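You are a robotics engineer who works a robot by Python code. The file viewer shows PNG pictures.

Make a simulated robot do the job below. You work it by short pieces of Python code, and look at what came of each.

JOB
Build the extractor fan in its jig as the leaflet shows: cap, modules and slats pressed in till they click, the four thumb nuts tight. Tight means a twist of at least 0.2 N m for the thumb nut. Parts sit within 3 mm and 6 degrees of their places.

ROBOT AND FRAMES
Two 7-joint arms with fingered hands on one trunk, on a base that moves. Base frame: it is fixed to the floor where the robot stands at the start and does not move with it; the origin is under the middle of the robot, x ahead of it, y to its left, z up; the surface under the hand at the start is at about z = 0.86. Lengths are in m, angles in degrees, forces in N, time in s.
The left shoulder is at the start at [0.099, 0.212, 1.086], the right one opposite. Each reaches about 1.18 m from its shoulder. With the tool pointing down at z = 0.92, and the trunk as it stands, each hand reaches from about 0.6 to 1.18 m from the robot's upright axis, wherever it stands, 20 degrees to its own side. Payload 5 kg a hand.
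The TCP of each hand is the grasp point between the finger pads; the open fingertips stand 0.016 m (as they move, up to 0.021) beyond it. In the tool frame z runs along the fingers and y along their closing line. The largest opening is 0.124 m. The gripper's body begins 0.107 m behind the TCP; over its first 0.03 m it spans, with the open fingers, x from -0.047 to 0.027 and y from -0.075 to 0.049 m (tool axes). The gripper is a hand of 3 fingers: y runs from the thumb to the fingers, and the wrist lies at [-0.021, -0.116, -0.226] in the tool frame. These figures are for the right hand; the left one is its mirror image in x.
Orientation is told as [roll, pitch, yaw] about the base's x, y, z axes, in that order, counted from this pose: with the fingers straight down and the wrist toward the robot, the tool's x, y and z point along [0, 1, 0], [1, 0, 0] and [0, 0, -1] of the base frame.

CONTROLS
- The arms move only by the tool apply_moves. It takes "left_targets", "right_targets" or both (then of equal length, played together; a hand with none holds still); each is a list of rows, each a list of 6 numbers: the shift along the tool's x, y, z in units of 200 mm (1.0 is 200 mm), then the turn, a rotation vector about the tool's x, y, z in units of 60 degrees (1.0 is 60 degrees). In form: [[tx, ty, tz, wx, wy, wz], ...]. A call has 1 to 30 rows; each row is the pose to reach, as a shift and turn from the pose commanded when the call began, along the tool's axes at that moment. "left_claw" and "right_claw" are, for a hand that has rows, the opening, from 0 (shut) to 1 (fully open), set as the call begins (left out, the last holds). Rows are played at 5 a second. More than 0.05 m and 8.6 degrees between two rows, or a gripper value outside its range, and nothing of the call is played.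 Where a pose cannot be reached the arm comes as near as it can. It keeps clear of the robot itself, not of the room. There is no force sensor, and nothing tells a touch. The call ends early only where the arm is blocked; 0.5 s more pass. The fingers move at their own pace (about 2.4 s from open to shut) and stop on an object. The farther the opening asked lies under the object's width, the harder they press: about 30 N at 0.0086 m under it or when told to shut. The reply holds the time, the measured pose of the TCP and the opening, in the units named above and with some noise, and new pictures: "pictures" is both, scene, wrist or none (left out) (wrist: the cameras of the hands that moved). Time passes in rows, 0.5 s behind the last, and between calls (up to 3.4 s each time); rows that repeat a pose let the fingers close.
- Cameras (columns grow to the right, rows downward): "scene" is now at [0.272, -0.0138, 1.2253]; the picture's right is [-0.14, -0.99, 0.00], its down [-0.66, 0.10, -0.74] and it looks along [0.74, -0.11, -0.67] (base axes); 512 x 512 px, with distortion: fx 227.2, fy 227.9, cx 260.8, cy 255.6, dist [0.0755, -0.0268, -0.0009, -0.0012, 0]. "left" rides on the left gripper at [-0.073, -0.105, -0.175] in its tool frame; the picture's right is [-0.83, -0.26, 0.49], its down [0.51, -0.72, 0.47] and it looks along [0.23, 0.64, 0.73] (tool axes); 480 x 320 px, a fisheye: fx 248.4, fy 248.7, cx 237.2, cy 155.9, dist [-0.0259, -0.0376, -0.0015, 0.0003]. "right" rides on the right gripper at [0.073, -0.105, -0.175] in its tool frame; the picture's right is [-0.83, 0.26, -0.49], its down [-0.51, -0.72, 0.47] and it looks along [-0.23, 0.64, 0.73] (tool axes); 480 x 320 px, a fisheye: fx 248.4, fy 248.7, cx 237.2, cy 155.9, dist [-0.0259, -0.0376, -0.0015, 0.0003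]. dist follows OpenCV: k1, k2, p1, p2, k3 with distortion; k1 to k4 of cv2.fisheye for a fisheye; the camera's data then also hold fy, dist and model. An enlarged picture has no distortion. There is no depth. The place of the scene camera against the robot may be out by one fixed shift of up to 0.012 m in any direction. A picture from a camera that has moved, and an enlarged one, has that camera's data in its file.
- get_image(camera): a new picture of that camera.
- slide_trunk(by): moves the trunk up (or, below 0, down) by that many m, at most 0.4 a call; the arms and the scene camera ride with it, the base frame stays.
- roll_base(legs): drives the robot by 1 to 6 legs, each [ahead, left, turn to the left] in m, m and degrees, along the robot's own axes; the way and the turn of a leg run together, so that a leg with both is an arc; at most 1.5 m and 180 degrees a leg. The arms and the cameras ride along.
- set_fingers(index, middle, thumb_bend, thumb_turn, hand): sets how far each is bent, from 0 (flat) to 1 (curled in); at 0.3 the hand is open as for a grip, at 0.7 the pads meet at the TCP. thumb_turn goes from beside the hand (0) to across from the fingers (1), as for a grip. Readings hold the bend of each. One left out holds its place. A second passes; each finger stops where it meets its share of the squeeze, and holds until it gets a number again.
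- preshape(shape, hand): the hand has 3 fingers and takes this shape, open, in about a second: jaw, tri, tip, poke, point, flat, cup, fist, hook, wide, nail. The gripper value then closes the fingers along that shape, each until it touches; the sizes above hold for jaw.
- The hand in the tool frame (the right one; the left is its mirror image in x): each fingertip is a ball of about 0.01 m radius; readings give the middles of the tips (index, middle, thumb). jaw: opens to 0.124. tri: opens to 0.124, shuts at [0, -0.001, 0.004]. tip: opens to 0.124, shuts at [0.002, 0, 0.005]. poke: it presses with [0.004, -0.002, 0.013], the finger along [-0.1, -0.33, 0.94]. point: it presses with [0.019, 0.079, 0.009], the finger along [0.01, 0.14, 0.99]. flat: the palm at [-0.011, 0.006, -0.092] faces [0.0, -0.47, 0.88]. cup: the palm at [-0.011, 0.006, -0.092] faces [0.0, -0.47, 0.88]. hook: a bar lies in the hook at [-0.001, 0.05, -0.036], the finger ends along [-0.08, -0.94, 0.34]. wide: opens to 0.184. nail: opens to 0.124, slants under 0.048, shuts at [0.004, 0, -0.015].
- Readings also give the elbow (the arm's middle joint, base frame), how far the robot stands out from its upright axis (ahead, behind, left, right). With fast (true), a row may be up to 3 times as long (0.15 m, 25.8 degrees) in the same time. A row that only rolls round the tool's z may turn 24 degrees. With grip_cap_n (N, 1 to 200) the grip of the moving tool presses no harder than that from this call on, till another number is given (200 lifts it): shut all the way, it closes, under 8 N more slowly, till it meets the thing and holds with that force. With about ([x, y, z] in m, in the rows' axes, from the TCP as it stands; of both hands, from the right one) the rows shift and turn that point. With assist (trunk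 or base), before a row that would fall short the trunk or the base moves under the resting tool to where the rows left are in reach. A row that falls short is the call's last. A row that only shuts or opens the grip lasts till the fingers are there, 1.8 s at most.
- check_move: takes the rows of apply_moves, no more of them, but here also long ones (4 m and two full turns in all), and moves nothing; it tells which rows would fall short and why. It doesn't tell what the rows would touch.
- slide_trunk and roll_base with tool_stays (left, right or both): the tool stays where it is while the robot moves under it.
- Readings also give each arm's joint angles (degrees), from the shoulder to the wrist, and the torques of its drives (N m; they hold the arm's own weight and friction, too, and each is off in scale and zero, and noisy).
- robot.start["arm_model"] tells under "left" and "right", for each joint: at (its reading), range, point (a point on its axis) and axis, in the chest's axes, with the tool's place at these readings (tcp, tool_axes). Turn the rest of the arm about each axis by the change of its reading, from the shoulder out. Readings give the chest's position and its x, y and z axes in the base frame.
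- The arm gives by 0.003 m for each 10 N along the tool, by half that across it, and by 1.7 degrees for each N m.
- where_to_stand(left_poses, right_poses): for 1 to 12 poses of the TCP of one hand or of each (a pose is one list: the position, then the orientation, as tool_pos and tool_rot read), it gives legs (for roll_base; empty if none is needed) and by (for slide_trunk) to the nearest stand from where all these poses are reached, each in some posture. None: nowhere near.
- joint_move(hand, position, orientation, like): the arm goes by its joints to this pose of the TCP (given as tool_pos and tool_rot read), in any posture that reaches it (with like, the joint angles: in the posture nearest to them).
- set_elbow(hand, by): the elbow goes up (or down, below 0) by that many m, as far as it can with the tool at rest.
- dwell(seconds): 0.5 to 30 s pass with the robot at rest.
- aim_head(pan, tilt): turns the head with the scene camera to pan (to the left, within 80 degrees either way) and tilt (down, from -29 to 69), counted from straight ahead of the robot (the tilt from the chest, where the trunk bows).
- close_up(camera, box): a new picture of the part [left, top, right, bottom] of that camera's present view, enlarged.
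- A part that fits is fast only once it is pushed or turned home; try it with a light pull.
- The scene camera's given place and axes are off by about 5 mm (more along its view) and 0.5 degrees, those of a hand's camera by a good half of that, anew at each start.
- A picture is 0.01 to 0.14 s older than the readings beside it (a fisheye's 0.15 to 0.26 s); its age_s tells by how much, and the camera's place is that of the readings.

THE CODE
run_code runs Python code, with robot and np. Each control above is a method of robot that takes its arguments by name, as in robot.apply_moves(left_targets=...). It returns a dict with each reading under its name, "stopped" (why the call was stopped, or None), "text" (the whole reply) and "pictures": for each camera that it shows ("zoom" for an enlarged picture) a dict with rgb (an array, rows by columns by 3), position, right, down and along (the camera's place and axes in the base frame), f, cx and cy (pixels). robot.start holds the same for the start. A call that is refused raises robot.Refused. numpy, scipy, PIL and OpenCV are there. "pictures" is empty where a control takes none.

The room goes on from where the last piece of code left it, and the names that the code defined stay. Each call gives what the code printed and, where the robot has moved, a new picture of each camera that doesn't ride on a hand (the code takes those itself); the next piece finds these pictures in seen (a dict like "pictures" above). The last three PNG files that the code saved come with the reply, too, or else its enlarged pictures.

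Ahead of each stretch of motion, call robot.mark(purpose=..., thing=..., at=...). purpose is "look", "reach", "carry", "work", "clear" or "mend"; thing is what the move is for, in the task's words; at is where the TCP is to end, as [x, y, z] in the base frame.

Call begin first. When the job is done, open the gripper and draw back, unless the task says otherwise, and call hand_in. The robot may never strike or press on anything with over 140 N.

Request:
begin()

```text
The code runs in /workdir/runs/start0.
clock: 0.0
left_tool_pos: [0.6758, 0.1586, 1.1851]
left_tool_rot: [-0.1, -0.1, 0.0]
left_width: 0.1234
left_shape: jaw
left_bend: [0.3, 0.3, 0.3, 0.97]
left_fingertips: [[-0.0087, 0.0713, 0.003], [0.0157, 0.0713, 0.0047], [0.0002, -0.0719, 0.0021]]
left_joint angles: [128.1, 41.2, -47.3, 113.8, 71.7, -115.2, 58.7]
left_joint torques: [33.68, 1.64, 10.08, -2.16, -0.86, 0.56, 0.68]
left_elbow: [0.4749, 0.5089, 1.1245]
right_tool_pos: [0.6286, -0.4084, 1.1308]
right_tool_rot: [0.0, 0.0, 0.0]
right_width: 0.1235
right_shape: jaw
right_bend: [0.3, 0.3, 0.3, 0.97]
right_fingertips: [[0.0094, 0.0702, 0.004], [-0.0158, 0.0727, 0.0056], [-0.0003, -0.0723, 0.0032]]
right_joint angles: [102.9, 67.5, -22.2, 117.5, -103.5, 106.9, -144.5]
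right_joint torques: [22.49, 11.04, 11.14, -1.74, -0.5, -0.9, 0.28]
right_elbow: [0.292, -0.6492, 1.0384]
trunk travel left (down, up): [-0.275, 0.288]
robot x, y, heading: [-0.0008, -0.0012, 0.2]
stands out: [0.771, 0.297, 0.601, 0.743]
chest position: [0.0831, 0.0005, 1.0971]
chest axes: [[0.8074, 0.0, -0.59], [0.0, 1.0, 0.0], [0.59, 0.0, 0.8074]]
head pan, tilt: [-8.3, 42.0]
at 0 s; pictures: scene
```

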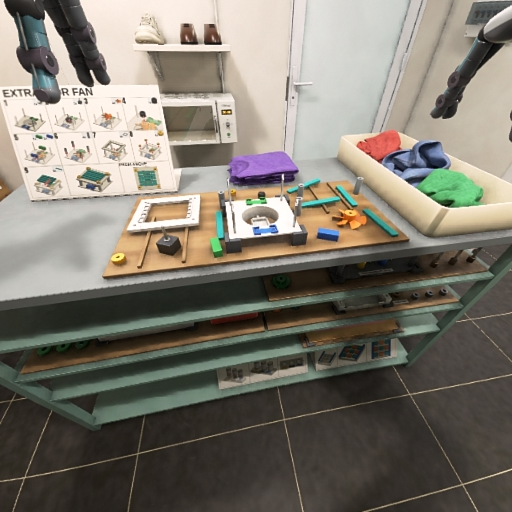

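```python
from PIL import Image
import json
def save(p,name):
    Image.fromarray(p['rgb']).save(name)
print({k:(v if k not in('pictures','arm_model') else None) for k,v in robot.start.items()})
print(robot.start['arm_model'])
r=robot.close_up(camera='scene',box=[0,80,180,210]); save(r['pictures']['zoom'],'a.png'); print(r['text'])
print(r['pictures']['zoom']['rgb'].shape)
r=robot.close_up(camera='scene',box=[95,170,265,290]); save(r['pictures']['zoom'],'b.png')
r=robot.close_up(camera='scene',box=[250,160,420,280]); save(r['pictures']['zoom'],'c.png')
```

```text
{'stopped': None, 'text': 'clock: 0.0\nleft_tool_pos: [0.6758, 0.1586, 1.1851]\nleft_tool_rot: [-0.1, -0.1, 0.0]\nleft_width: 0.1234\nleft_shape: jaw\nleft_bend: [0.3, 0.3, 0.3, 0.97]\nleft_fingertips: [[-0.0087, 0.0713, 0.003], [0.0157, 0.0713, 0.0047], [0.0002, -0.0719, 0.0021]]\nleft_joint angles: [128.1, 41.2, -47.3, 113.8, 71.7, -115.2, 58.7]\nleft_joint torques: [33.68, 1.64, 10.08, -2.16, -0.86, 0.56, 0.68]\nleft_elbow: [0.4749, 0.5089, 1.1245]\nright_tool_pos: [0.6286, -0.4084, 1.1308]\nright_tool_rot: [0.0, 0.0, 0.0]\nright_width: 0.1235\nright_shape: jaw\nright_bend: [0.3, 0.3, 0.3, 0.97]\nright_fingertips: [[0.0094, 0.0702, 0.004], [-0.0158, 0.0727, 0.0056], [-0.0003, -0.0723, 0.0032]]\nright_joint angles: [102.9, 67.5, -22.2, 117.5, -103.5, 106.9, -144.5]\nright_joint torques: [22.49, 11.04, 11.14, -1.74, -0.5, -0.9, 0.28]\nright_elbow: [0.292, -0.6492, 1.0384]\ntrunk travel left (down, up): [-0.275, 0.288]\nrobot x, y, heading: [-0.0008, -0.0012, 0.2]\nstands out: [0.771, 0.297, 0.601, 0.743]\nchest position: [0.0831, 0.0005, 1.0971]\nchest axes: [[0.8074, 0.0, -0.59], [0.0, 1.0, 0.0], [0.59, 0.0, 0.8074]]\nhead pan, tilt: [-8.3, 42.0]', 'clock': 0.0, 'left_tool_pos': [0.6758, 0.1586, 1.1851], 'left_tool_rot':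 [-0.1, -0.1, 0.0], 'left_width': 0.1234, 'left_shape': 'jaw', 'left_bend': [0.3, 0.3, 0.3, 0.97], 'left_fingertips': [[-0.0087, 0.0713, 0.003], [0.0157, 0.0713, 0.0047], [0.0002, -0.0719, 0.0021]], 'left_joint angles': [128.1, 41.2, -47.3, 113.8, 71.7, -115.2, 58.7], 'left_joint torques': [33.68, 1.64, 10.08, -2.16, -0.86, 0.56, 0.68], 'left_elbow': [0.4749, 0.5089, 1.1245], 'right_tool_pos': [0.6286, -0.4084, 1.1308], 'right_tool_rot': [0.0, 0.0, 0.0], 'right_width': 0.1235, 'right_shape': 'jaw', 'right_bend': [0.3, 0.3, 0.3, 0.97], 'right_fingertips': [[0.0094, 0.0702, 0.004], [-0.0158, 0.0727, 0.0056], [-0.0003, -0.0723, 0.0032]], 'right_joint angles': [102.9, 67.5, -22.2, 117.5, -103.5, 106.9, -144.5], 'right_joint torques': [22.49, 11.04, 11.14, -1.74, -0.5, -0.9, 0.28], 'right_elbow': [0.292, -0.6492, 1.0384], 'trunk travel left (down, up)': [-0.275, 0.288], 'robot x, y, heading': [-0.0008, -0.0012, 0.2], 'stands out': [0.771, 0.297, 0.601, 0.743], 'chest position': [0.0831, 0.0005, 1.0971], 'chest axes': [[0.8074, 0.0, -0.59], [0.0, 1.0, 0.0], [0.59, 0.0, 0.8074]], 'head pan, tilt': [-8.3, 42.0], 'pictures': None, 'arm_model': None}
{'left': {'at': [128.08, 41.21, -47.3, 113.8, 71.68, -115.17, 58.68], 'range': [[-66.0, 170.0], [-23.0, 147.0], [-147.0, 147.0], [2.0, 144.0], [-164.0, 164.0], [-115.0, 115.0], [-172.0, 172.0]], 'point': [[0.02, 0.1279, 0.0], [0.02, 0.2117, 0.0], [0.105, 0.3063, 0.0666], [0.3019, 0.5071, 0.2519], [0.2823, 0.4117, 0.3603], [0.2003, 0.1799, 0.5328], [0.253, 0.1798, 0.517]], 'axis': [[0.0, -1.0, 0.0], [-0.6168, 0.0, 0.7871], [-0.5921, -0.6589, -0.464], [0.805, -0.5101, -0.3029], [0.2729, 0.7717, -0.5744], [-0.247, -0.5208, -0.8171], [-0.9576, 0.0021, 0.2882]], 'slides': [False, False, False, False, False, False, False], 'tcp': [0.427, 0.158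, 0.4195], 'tool_axes': [[0.0017, 1.0, -0.0017], [0.8064, -0.0004, 0.5913], [0.5913, -0.0023, -0.8064]]}, 'right': {'at': [102.89, 67.48, -22.25, 117.5, -103.53, 106.89, -144.54], 'range': [[-66.0, 170.0], [-23.0, 147.0], [-147.0, 147.0], [2.0, 144.0], [-164.0, 164.0], [-115.0, 115.0], [-172.0, 172.0]], 'point': [[0.02, -0.128, 0.0], [0.02, -0.2117, 0.0], [0.0736, -0.3443, 0.0122], [0.2034, -0.6485, 0.076], [0.21, -0.597, 0.2123], [0.1941, -0.4303, 0.4616], [0.2468, -0.4303, 0.4457]], 'axis': [[0.0, -1.0, 0.0], [0.223, 0.0, -0.9748], [0.3733, -0.9238, 0.0854], [-0.9179, -0.3544, 0.1784], [-0.053, 0.5552, 0.83], [-0.1676, 0.8144, -0.5555], [0.9573, 0.0, -0.2889]], 'slides': [False, False, False, False, False, False, False], 'tcp': [0.4207, -0.409, 0.348], 'tool_axes': [[0.0, 1.0, -0.0002], [0.8069, 0.0001, 0.5907], [0.5907, -0.0001, -0.8069]]}}
3.02 times; it has an f, cx and cy of its own
(512, 512, 3)
at 0 s; pictures: a.png, b.png, c.png
```

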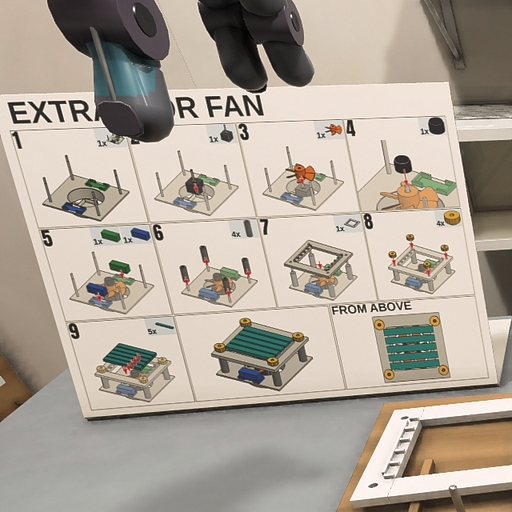

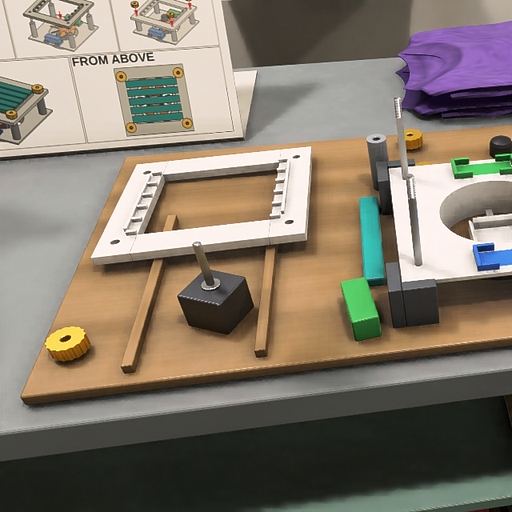

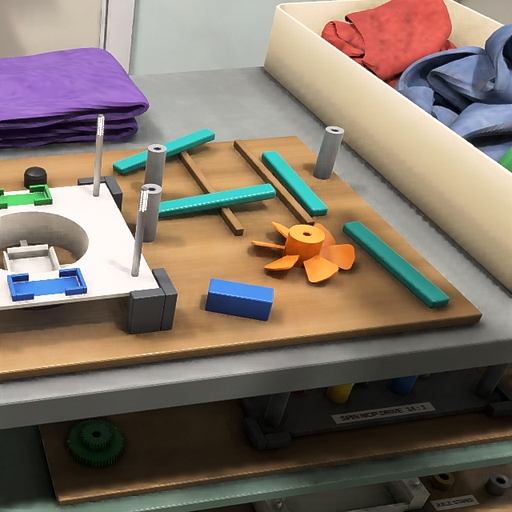

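```python
def zoom(box,name=None,cam='scene'):
    r=robot.close_up(camera=cam,box=list(box)); p=r['pictures']['zoom']
    if name: save(p,name)
    return p
def tile(ps,name,n=2):
    h=ps[0]['rgb'].shape[0]; w=ps[0]['rgb'].shape[1]
    rows=(len(ps)+n-1)//n
    im=np.zeros((h*rows,w*n,3),np.uint8)
    for i,p in enumerate(ps): im[(i//n)*h:(i//n)*h+p['rgb'].shape[0],(i%n)*w:(i%n)*w+p['rgb'].shape[1]]=p['rgb']
    Image.fromarray(im).save(name)
ps=[zoom(b) for b in ([5,90,90,175],[80,90,165,175],[15,130,100,215],[90,125,175,210])]
tile(ps,'a.png')
ps=[zoom(b) for b in ([200,170,285,255],[240,170,325,255],[200,200,285,285],[240,200,325,285])]
tile(ps,'b.png')
for k,v in ps[0].items():
    if k!='rgb': print(k,v)
for k,v in robot.start['pictures']['scene'].items():
    if k!='rgb': print(k,v)
```

```text
position [ 0.272  -0.0138  1.2253]
right [-0.1446 -0.9895  0.    ]
down [-0.6617  0.0967 -0.7435]
along [ 0.7357 -0.1075 -0.6687]
f 1374.3
cx 365.6
cy 512.9
age_s 0.036
position [ 0.272  -0.0138  1.2253]
right [-0.1446 -0.9895  0.    ]
down [-0.6617  0.0967 -0.7435]
along [ 0.7357 -0.1075 -0.6687]
f 227.2
cx 260.8
cy 255.6
fy 227.9
dist [ 0.0755 -0.0268 -0.0009 -0.0012  0.    ]
model radial
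age_s 0.036
at 0 s; pictures: a.png, b.png
```

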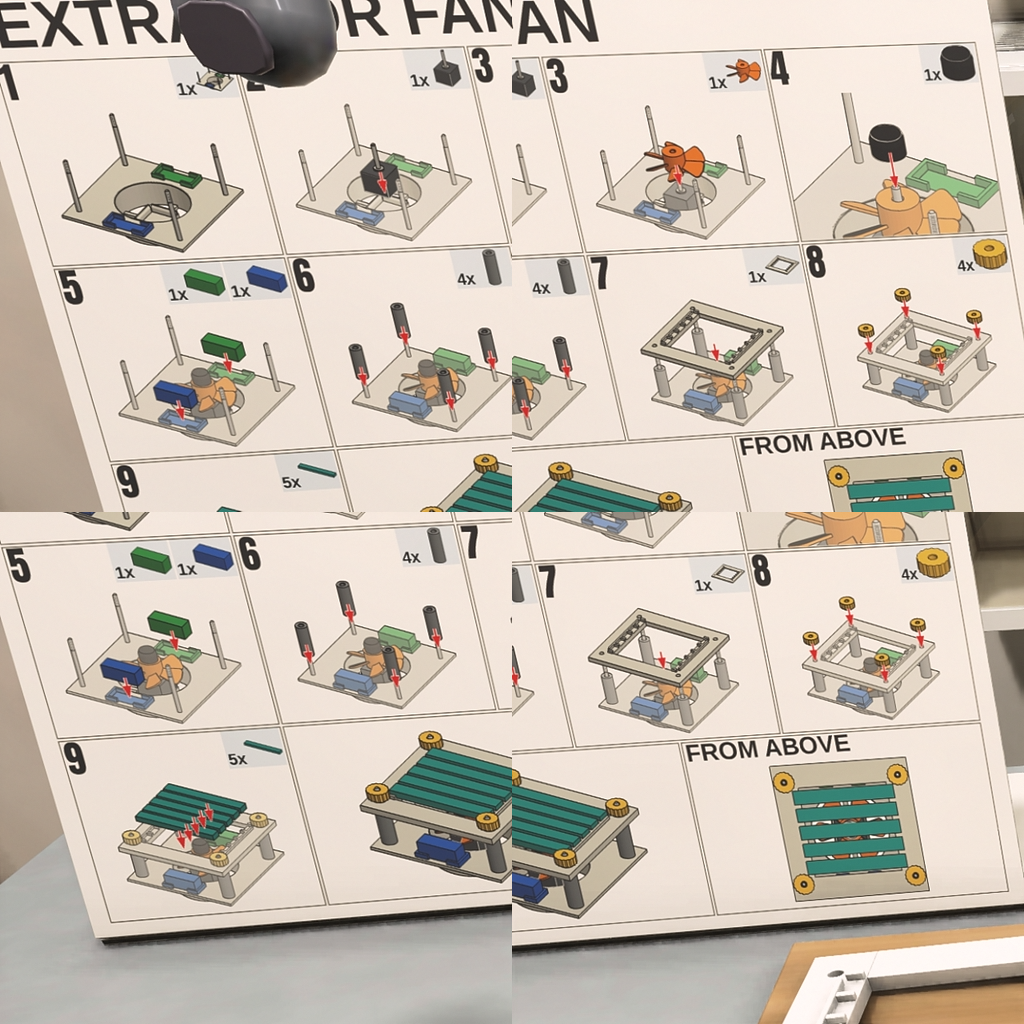

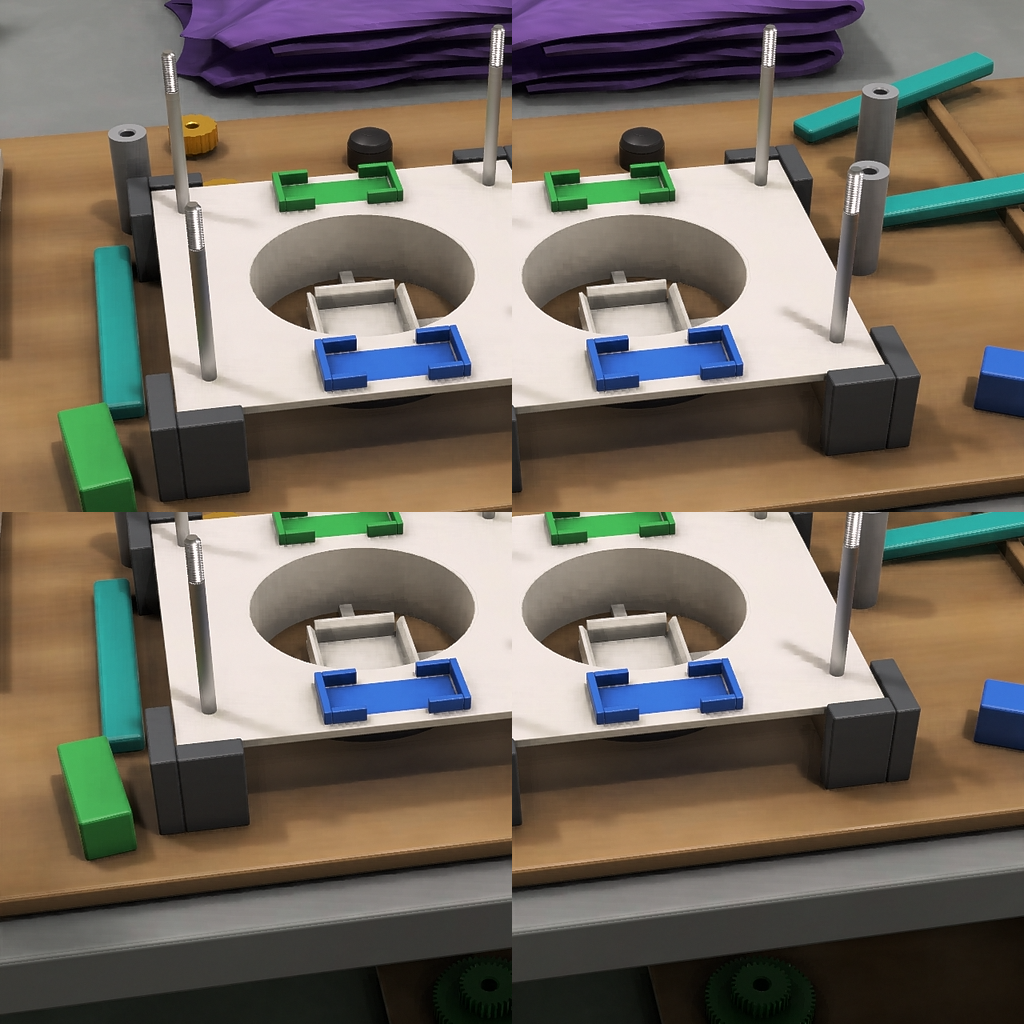

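```python
L0=robot.get_image(camera='left')['pictures']['left']; R0=robot.get_image(camera='right')['pictures']['right']
tile([L0,R0],'a.png')
for p in (L0,R0):
    print({k:v for k,v in p.items() if k!='rgb'})
```

```text
{'position': array([0.5692, 0.0858, 1.361 ]), 'right': array([-0.2614, -0.831 , -0.4911]), 'down': array([-0.7206,  0.5064, -0.4734]), 'along': array([ 0.6422,  0.2302, -0.7311]), 'f': 248.4, 'cx': 237.2, 'cy': 155.9, 'fy': 248.7, 'dist': array([-0.0259, -0.0376, -0.0015,  0.0003]), 'model': 'fisheye', 'age_s': 0.168}
{'position': array([ 0.5224, -0.3345,  1.3062]), 'right': array([ 0.2625, -0.8303,  0.4916]), 'down': array([-0.721 , -0.5074, -0.4719]), 'along': array([ 0.6413, -0.2306, -0.7319]), 'f': 248.4, 'cx': 237.2, 'cy': 155.9, 'fy': 248.7, 'dist': array([-0.0259, -0.0376, -0.0015,  0.0003]), 'model': 'fisheye', 'age_s': 0.19}
at 0 s; pictures: a.png
```

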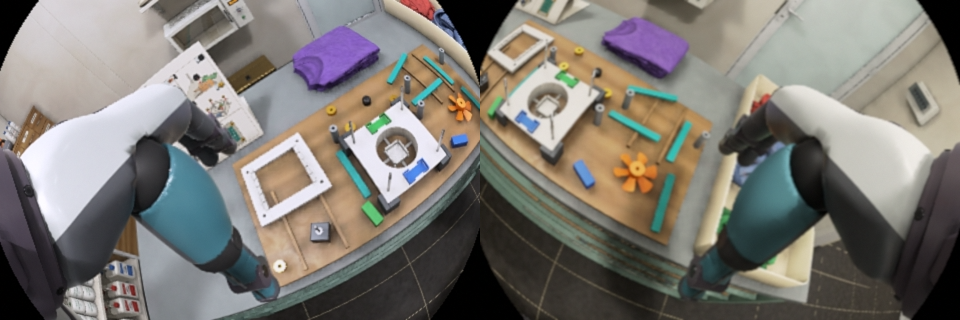

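```python
ZL1=zoom([310,70,470,230],cam='left'); ZL2=zoom([220,120,380,280],cam='left')
ZR1=zoom([0,30,150,180],cam='right'); ZR2=zoom([85,75,245,235],cam='right')
tile([ZL1,ZL2],'a.png'); tile([ZR1,ZR2],'b.png')
for p in (ZL1,ZL2,ZR1,ZR2):
    print(p['rgb'].shape,{k:v for k,v in p.items() if k!='rgb'})
```

```text
(480, 480, 3) {'position': array([0.5692, 0.0858, 1.361 ]), 'right': array([-0.2614, -0.831 , -0.4911]), 'down': array([-0.7206,  0.5064, -0.4734]), 'along': array([ 0.6422,  0.2302, -0.7311]), 'f': 317.4, 'cx': -96.2, 'cy': 258.2, 'age_s': 0.168}
(480, 480, 3) {'position': array([0.5692, 0.0858, 1.361 ]), 'right': array([-0.2614, -0.831 , -0.4911]), 'down': array([-0.7206,  0.5064, -0.4734]), 'along': array([ 0.6422,  0.2302, -0.7311]), 'f': 577.0, 'cx': 44.1, 'cy': 99.0, 'age_s': 0.168}
(480, 480, 3) {'position': array([ 0.5224, -0.3345,  1.3062]), 'right': array([ 0.2625, -0.8303,  0.4916]), 'down': array([-0.721 , -0.5074, -0.4719]), 'along': array([ 0.6413, -0.2306, -0.7319]), 'f': 207.4, 'cx': 444.6, 'cy': 444.6, 'age_s': 0.19}
(480, 480, 3) {'position': array([ 0.5224, -0.3345,  1.3062]), 'right': array([ 0.2625, -0.8303,  0.4916]), 'down': array([-0.721 , -0.5074, -0.4719]), 'along': array([ 0.6413, -0.2306, -0.7319]), 'f': 603.2, 'cx': 458.9, 'cy': 242.9, 'age_s': 0.19}
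at 0 s; pictures: a.png, b.png
```

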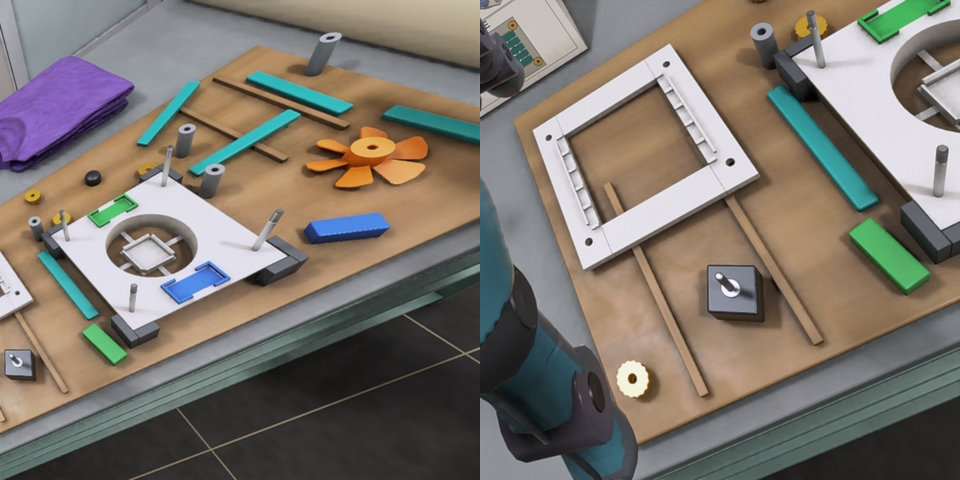

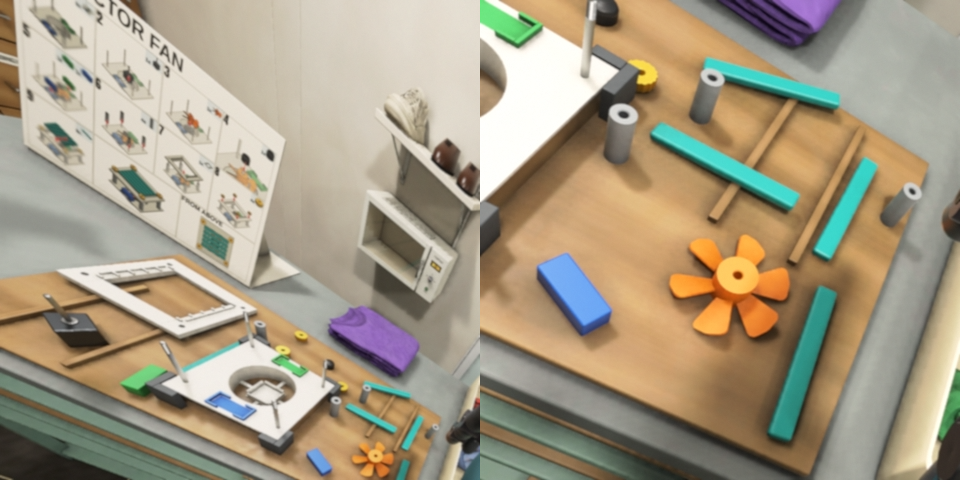

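```python
import cv2
from scipy.spatial.transform import Rotation as Rot
from scipy.optimize import least_squares
from PIL import ImageDraw
np.set_printoptions(precision=4,suppress=True,linewidth=160)
def camR(p): return np.array([p['right'],p['down'],p['along']],float)
def proj(p,X):
    X=np.atleast_2d(np.array(X,float)); c=(X-np.array(p['position']))@camR(p).T
    x=c[:,0]/c[:,2]; y=c[:,1]/c[:,2]
    m=p.get('model')
    if m=='fisheye':
        r=np.hypot(c[:,0],c[:,1]); th=np.arctan2(r,c[:,2]); k=p['dist']
        td=th*(1+k[0]*th**2+k[1]*th**4+k[2]*th**6+k[3]*th**8)
        x=td*c[:,0]/np.maximum(r,1e-9); y=td*c[:,1]/np.maximum(r,1e-9)
    elif m=='radial':
        k1,k2,p1,p2,k3=p['dist']; r2=x*x+y*y; s=1+k1*r2+k2*r2*r2+k3*r2**3
        x,y=x*s+2*p1*x*y+p2*(r2+2*x*x), y*s+p1*(r2+2*y*y)+2*p2*x*y
    return np.stack([p['f']*x+p['cx'],p.get('fy',p['f'])*y+p['cy']],1)
def ray(p,uv):
    x=(uv[0]-p['cx'])/p['f']; y=(uv[1]-p['cy'])/p.get('fy',p['f'])
    m=p.get('model')
    if m=='fisheye':
        td=np.hypot(x,y); th=td; k=p['dist']
        for _ in range(30): th=td/(1+k[0]*th**2+k[1]*th**4+k[2]*th**6+k[3]*th**8)
        d=np.array([np.sin(th)*x/td,np.sin(th)*y/td,np.cos(th)])
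    elif m=='radial':
        q=cv2.undistortPoints(np.array([[[x,y]]],float),np.eye(3),np.array(p['dist'],float))[0,0]; d=np.array([q[0],q[1],1])
    else: d=np.array([x,y,1.])
    d=camR(p).T@d; return np.array(p['position'],float),d/np.linalg.norm(d)
def onz(p,uv,z):
    o,d=ray(p,uv); return o+d*(z-o[2])/d[2]
def tri(obs):
    A=np.zeros((3,3));b=np.zeros(3); rs=[ray(p,uv) for p,uv in obs]
    for o,d in rs:
        M=np.eye(3)-np.outer(d,d);A+=M;b+=M@o
    X=np.linalg.solve(A,b)
    return X,np.array([np.linalg.norm(np.cross(X-o,d)) for o,d in rs])
def show(p,name,scale=2,pts=None,grid=50,lines=None,crop=None):
    im=Image.fromarray(p['rgb']); x0=y0=0
    if crop: im=im.crop(crop); x0,y0=crop[:2]
    w,h=im.size
    im=im.resize((int(w*scale),int(h*scale)),Image.BICUBIC); d=ImageDraw.Draw(im)
    T=lambda u,v:((u-x0+.5)*scale-.5,(v-y0+.5)*scale-.5)
    if grid:
        for u in range((x0//grid+1)*grid,x0+w,grid):
            X=T(u,0)[0]; d.line([X,0,X,8],fill=(255,0,0)); d.text((X+2,8),str(u),fill=(255,0,0))
        for v in range((y0//grid+1)*grid,y0+h,grid):
            Y=T(0,v)[1]; d.line([0,Y,8,Y],fill=(255,0,0)); d.text((9,Y-4),str(v),fill=(255,0,0))
    if pts is not None:
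        for u,v in proj(p,pts):
            X,Y=T(u,v); d.line([X-4,Y,X+4,Y],fill=(255,0,255)); d.line([X,Y-4,X,Y+4],fill=(255,0,255))
    if lines is not None:
        for ln in lines:
            q=[T(u,v) for u,v in proj(p,ln)]; d.line(q,fill=(255,0,255))
    if name: im.save(name)
    return im
def zat(cam,base,X,half):
    u,v=proj(base,X)[0]; h,w=base['rgb'].shape[:2]
    l=max(0,min(w-2*half,u-half)); t=max(0,min(h-2*half,v-half))
    return zoom([l,t,l+2*half,t+2*half],cam=cam)
S0=robot.start['pictures']['scene']
SJ=zoom([212,170,312,270]); LJ=zoom([340,95,450,205],cam='left'); RJ=zoom([10,55,120,165],cam='right')
show(SJ,'a.png');show(LJ,'b.png');show(RJ,'c.png')
```

```text
at 0 s; pictures: a.png, b.png, c.png
```

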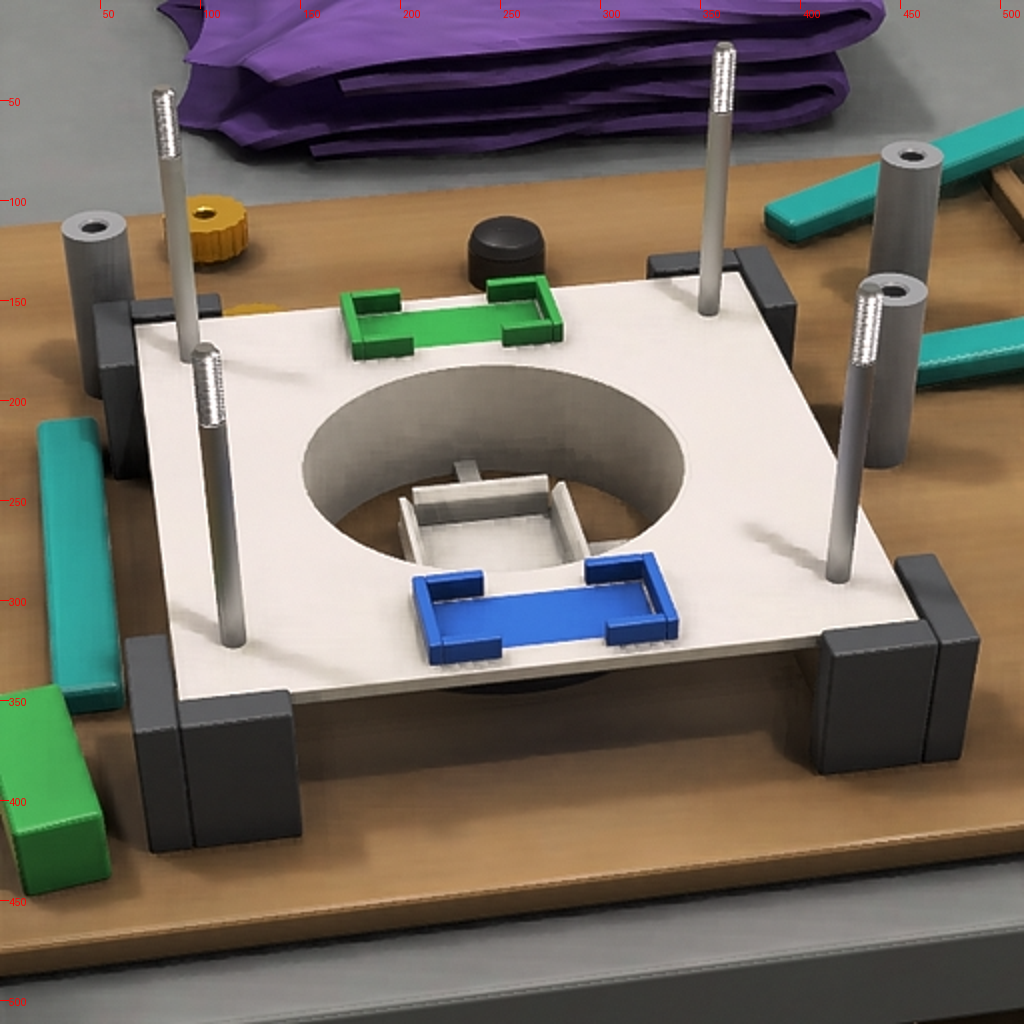

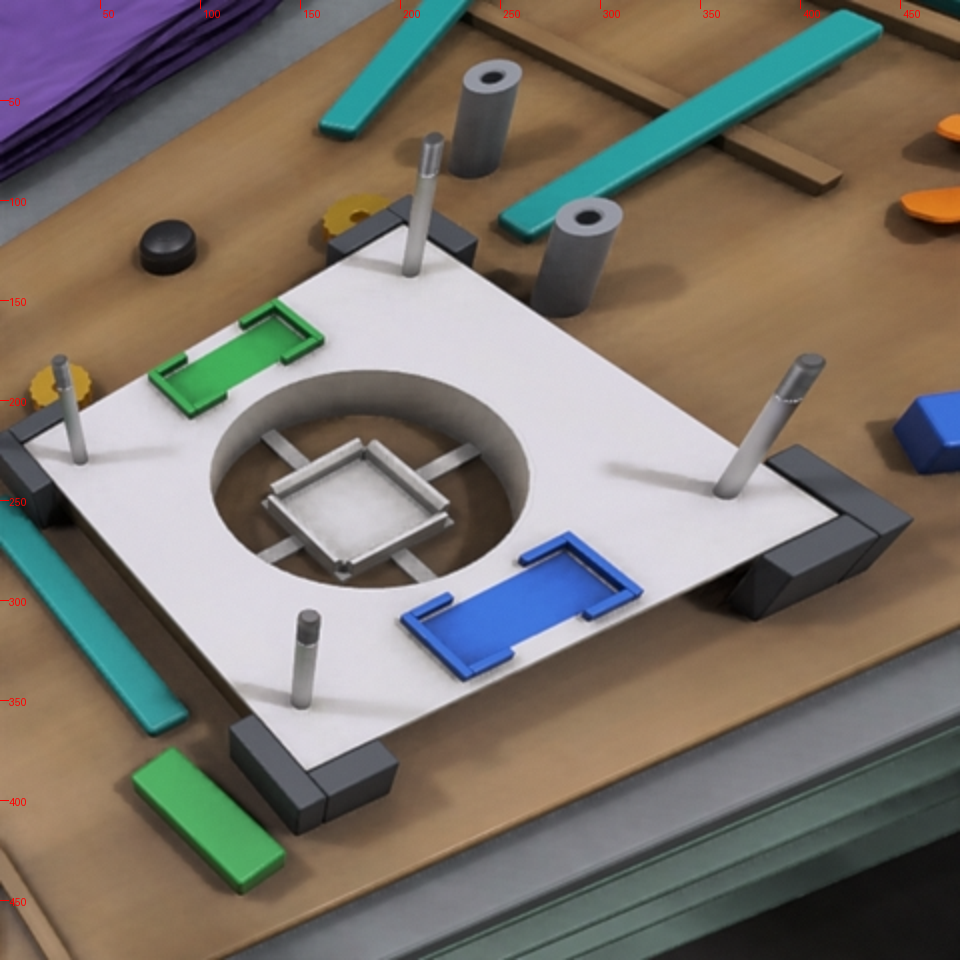

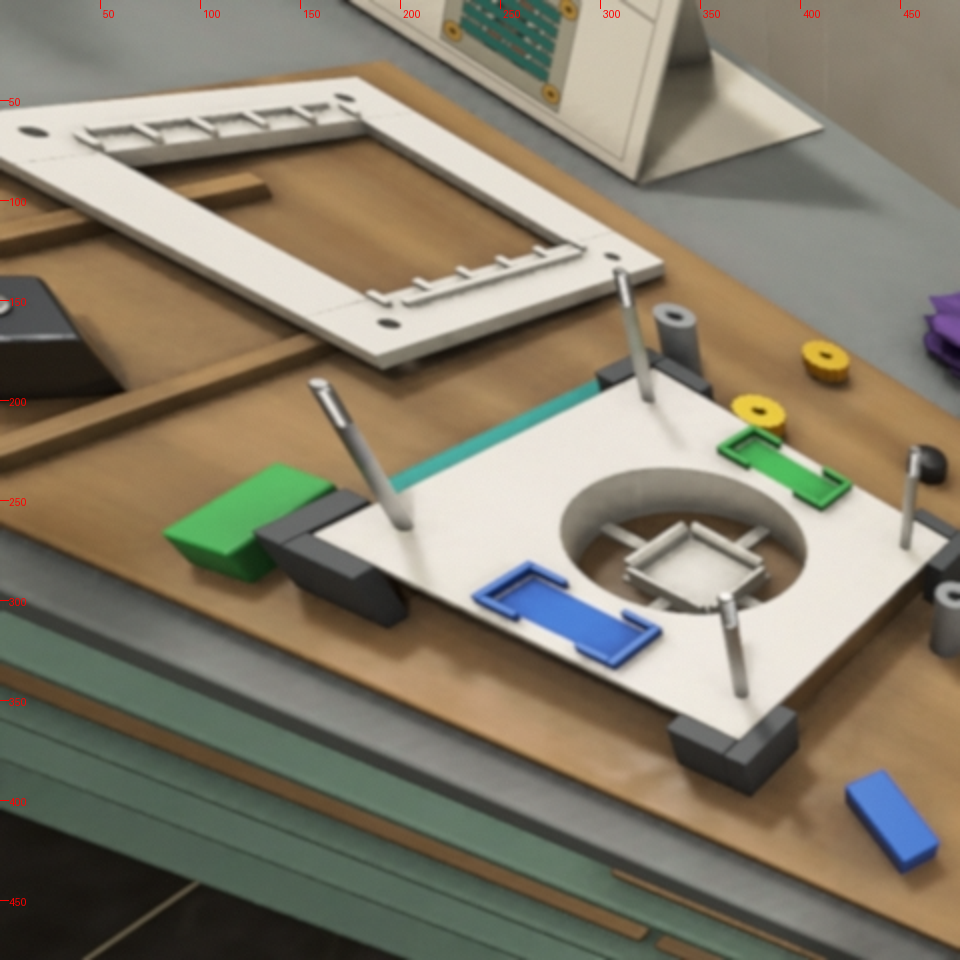

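```python
D=lambda u,v,s=2:((u+.5)/s-.5,(v+.5)/s-.5)
F0={'FLt':[(206,348),(309,617),(319,385)],'FLb':[(233,641),(301,704),(403,525)],
'FRt':[(870,287),(811,361),(727,598)],'FRb':[(838,577),(726,492),(742,693)],
'BLt':[(164,92),(60,360),(620,272)],'BLb':[(189,357),(81,460),(649,399)],
'BRt':[(725,46),(433,138),(917,450)],'BRb':[(709,311),(411,272),(906,546)],
'cFL':[(178,701),(309,771),(312,531)],'cFR':[(919,619),(838,515),(738,739)],'cBL':[(136,324),(21,444),(648,364)],'cBR':[(738,271),(401,225),(951,537)],
'spR1':[(893,291),(589,217),(954,596)]}
for k,v in F0.items():
    o=[(p,D(*uv)) for p,uv in zip((SJ,LJ,RJ),v)]
    X,e=tri(o); X2,e2=tri(o[1:])
    print(k,X,e*1000,'| hands',X2,e2*1000)
```

```text
FLt [ 0.6976 -0.0198  0.9881] [3.6947 2.9088 1.8113] | hands [ 0.6971 -0.0223  0.9886] [1.1067 1.1067]
FLb [ 0.6973 -0.0195  0.9153] [3.6005 2.7188 1.5471] | hands [ 0.6968 -0.0219  0.9161] [0.8184 0.8184]
FRt [ 0.7015 -0.1598  0.988 ] [4.7827 2.6653 2.9652] | hands [ 0.7005 -0.1628  0.9878] [0.7454 0.7454]
FRb [ 0.7012 -0.1597  0.9153] [4.3495 2.6462 2.4665] | hands [ 0.7002 -0.1622  0.9157] [0.8634 0.8634]
BLt [ 0.8238 -0.0169  0.9878] [4.4275 3.6331 1.8189] | hands [ 0.8226 -0.0199  0.9889] [1.2979 1.2979]
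BLb [ 0.8239 -0.0167  0.9154] [4.5956 3.3905 2.0558] | hands [ 0.8229 -0.0196  0.9163] [1.1303 1.1303]
BRt [ 0.828 -0.157  0.988] [5.1696 3.067  2.8943] | hands [ 0.827 -0.16   0.988] [0.837 0.837]
BRb [ 0.8272 -0.1569  0.9156] [4.8165 2.9475 2.6938] | hands [ 0.8262 -0.1596  0.9158] [1.0517 1.0517]
cFL [ 0.6764 -0.0067  0.9164] [3.7842 3.0556 1.2165] | hands [ 0.6759 -0.0094  0.9178] [0.6673 0.6673]
cFR [ 0.6809 -0.1735  0.9158] [4.7433 2.4134 3.2048] | hands [ 0.6799 -0.1761  0.9153] [1.1109 1.1109]
cBL [ 0.8431 -0.0021  0.9169] [3.2109 3.4454 1.3948] | hands [ 0.8419 -0.0044  0.9189] [1.7403 1.7403]
cBR [ 0.8496 -0.1698  0.9152] [4.6373 2.9115 2.1057] | hands [ 0.8484 -0.1723  0.9159] [0.1961 0.1961]
spR1 [ 0.8028 -0.1998  0.9309] [5.1461 2.9945 3.1709] | hands [ 0.8017 -0.2027  0.931 ] [1.2918 1.2918]
at 0 s; pictures: none, as the robot has not moved
```

```python
SM=zoom([100,205,190,295]); LM=zoom([255,200,345,290],cam='left')
SF=zoom([120,170,210,260]); LF=zoom([235,125,340,230],cam='left')
show(SM,'a.png');show(LM,'b.png')
```

```text
at 0 s; pictures: a.png, b.png
```

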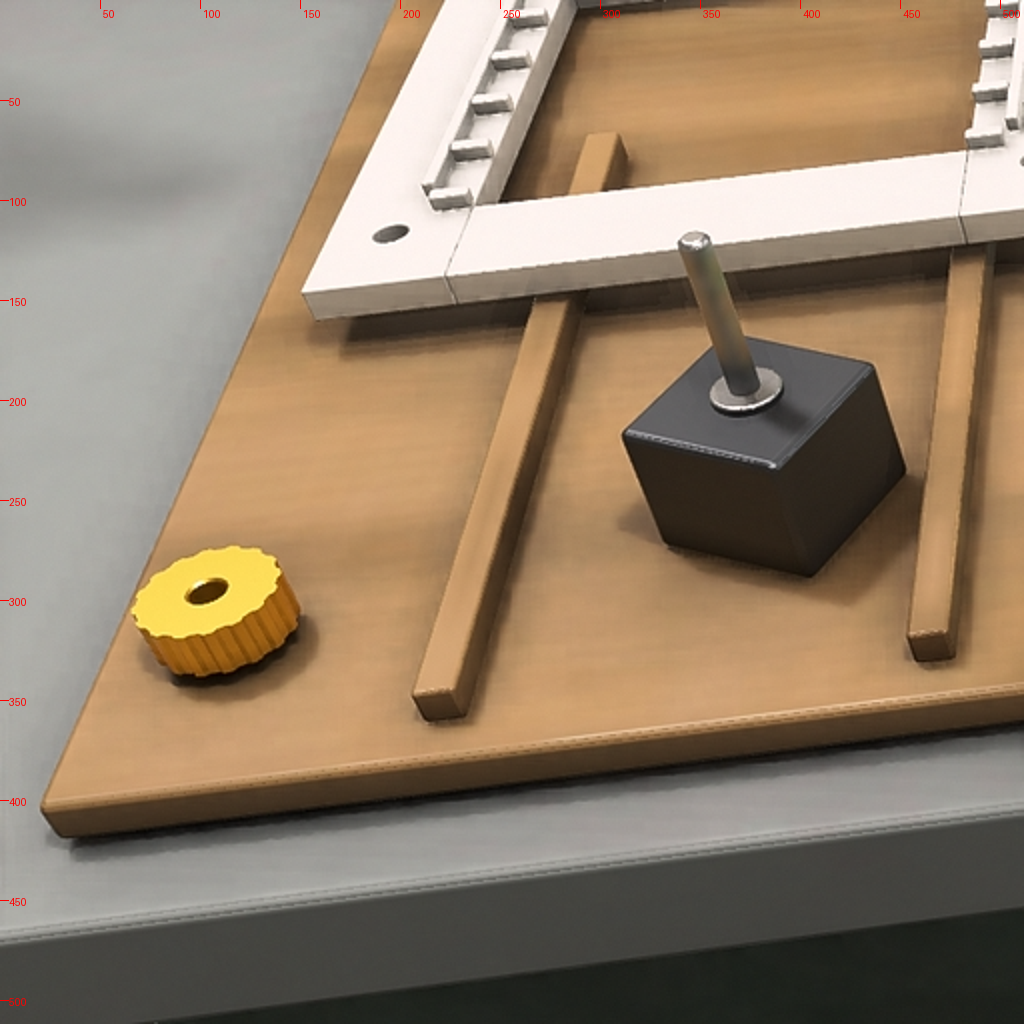

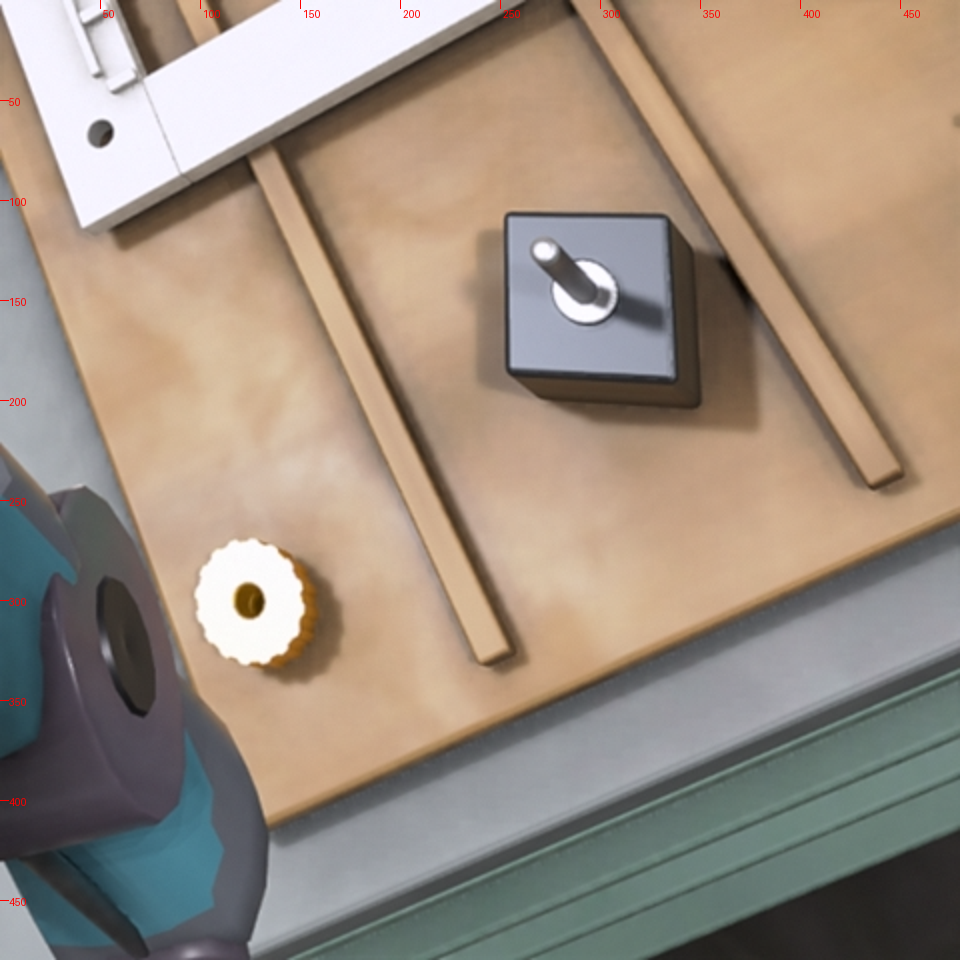

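```python
show(SF,'a.png');show(LF,'b.png')
```

```text
at 0 s; pictures: a.png, b.png
```

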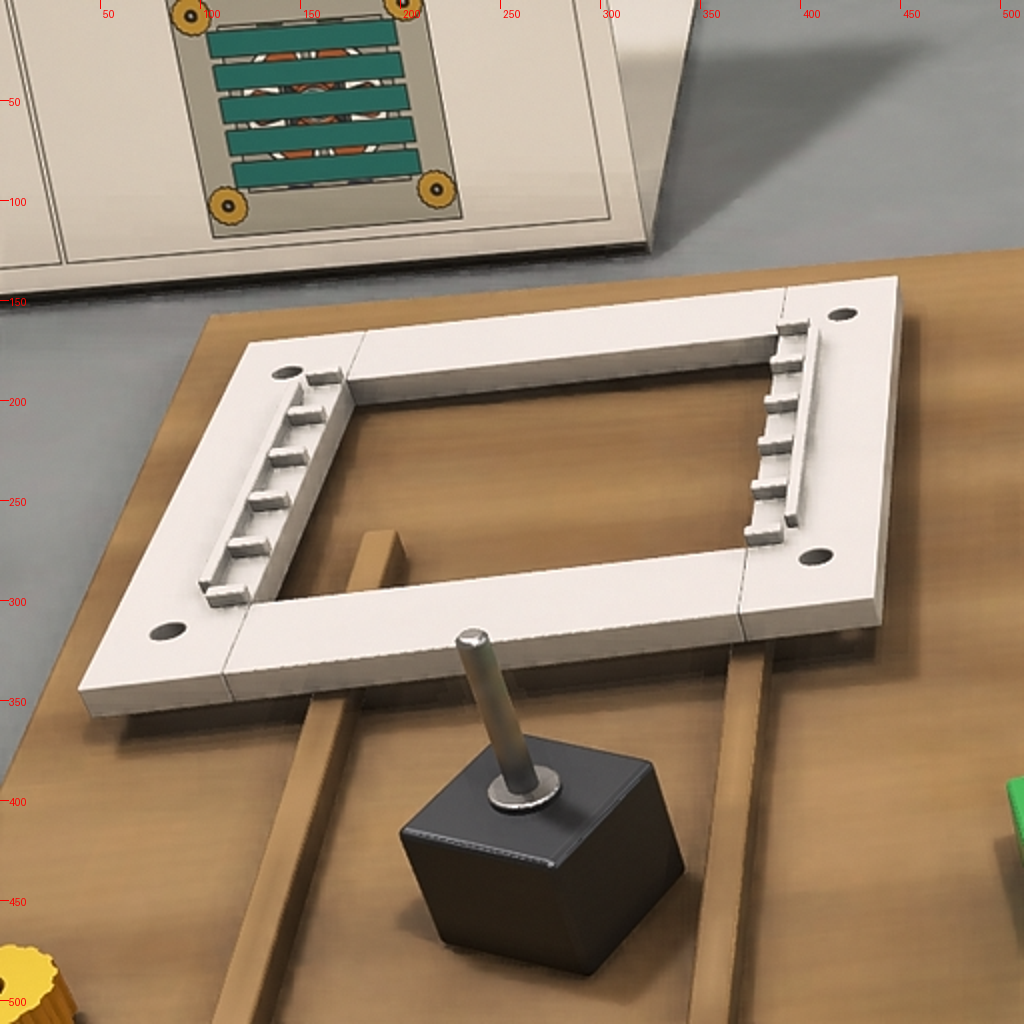

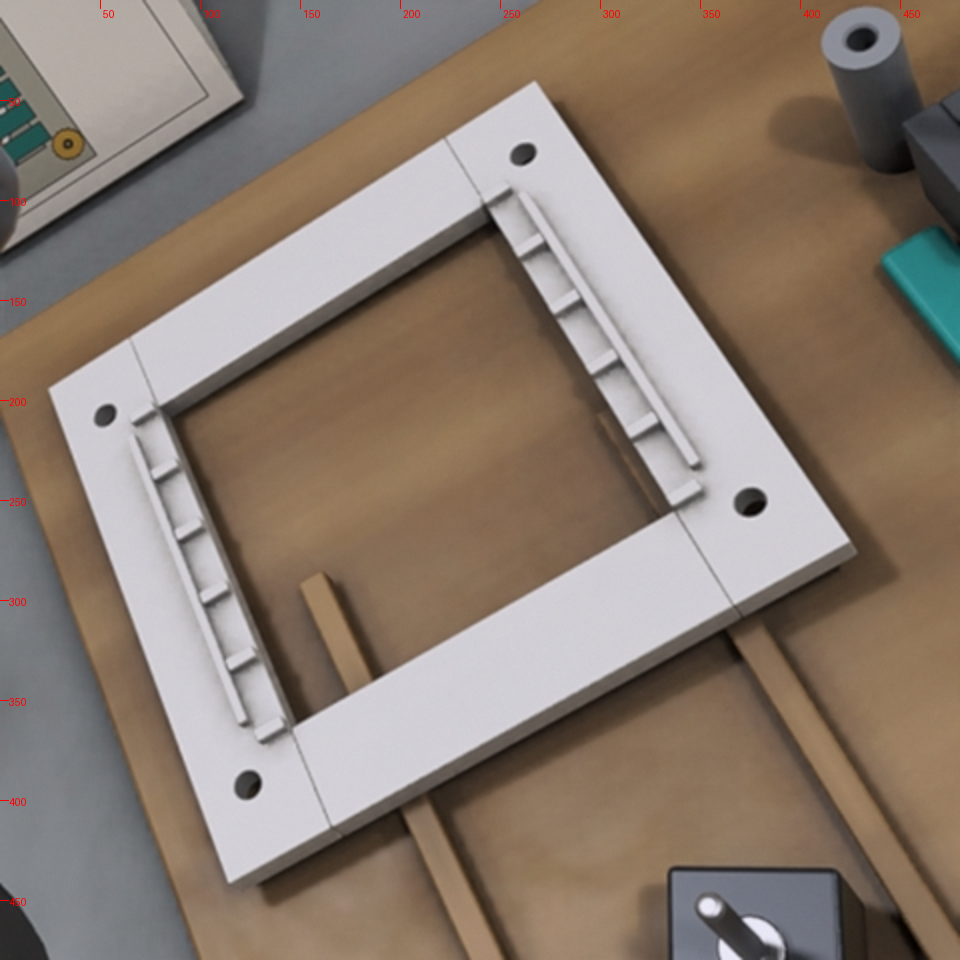

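```python
SR=zoom([280,165,410,295]); RR=zoom([110,80,240,210],cam='right'); LR=zoom([380,40,480,140],cam='left')
SR=zoom([285,165,400,280])
show(SR,'a.png');show(RR,'b.png');show(LR,'c.png')
```

```text
at 0 s; pictures: a.png, b.png, c.png
```

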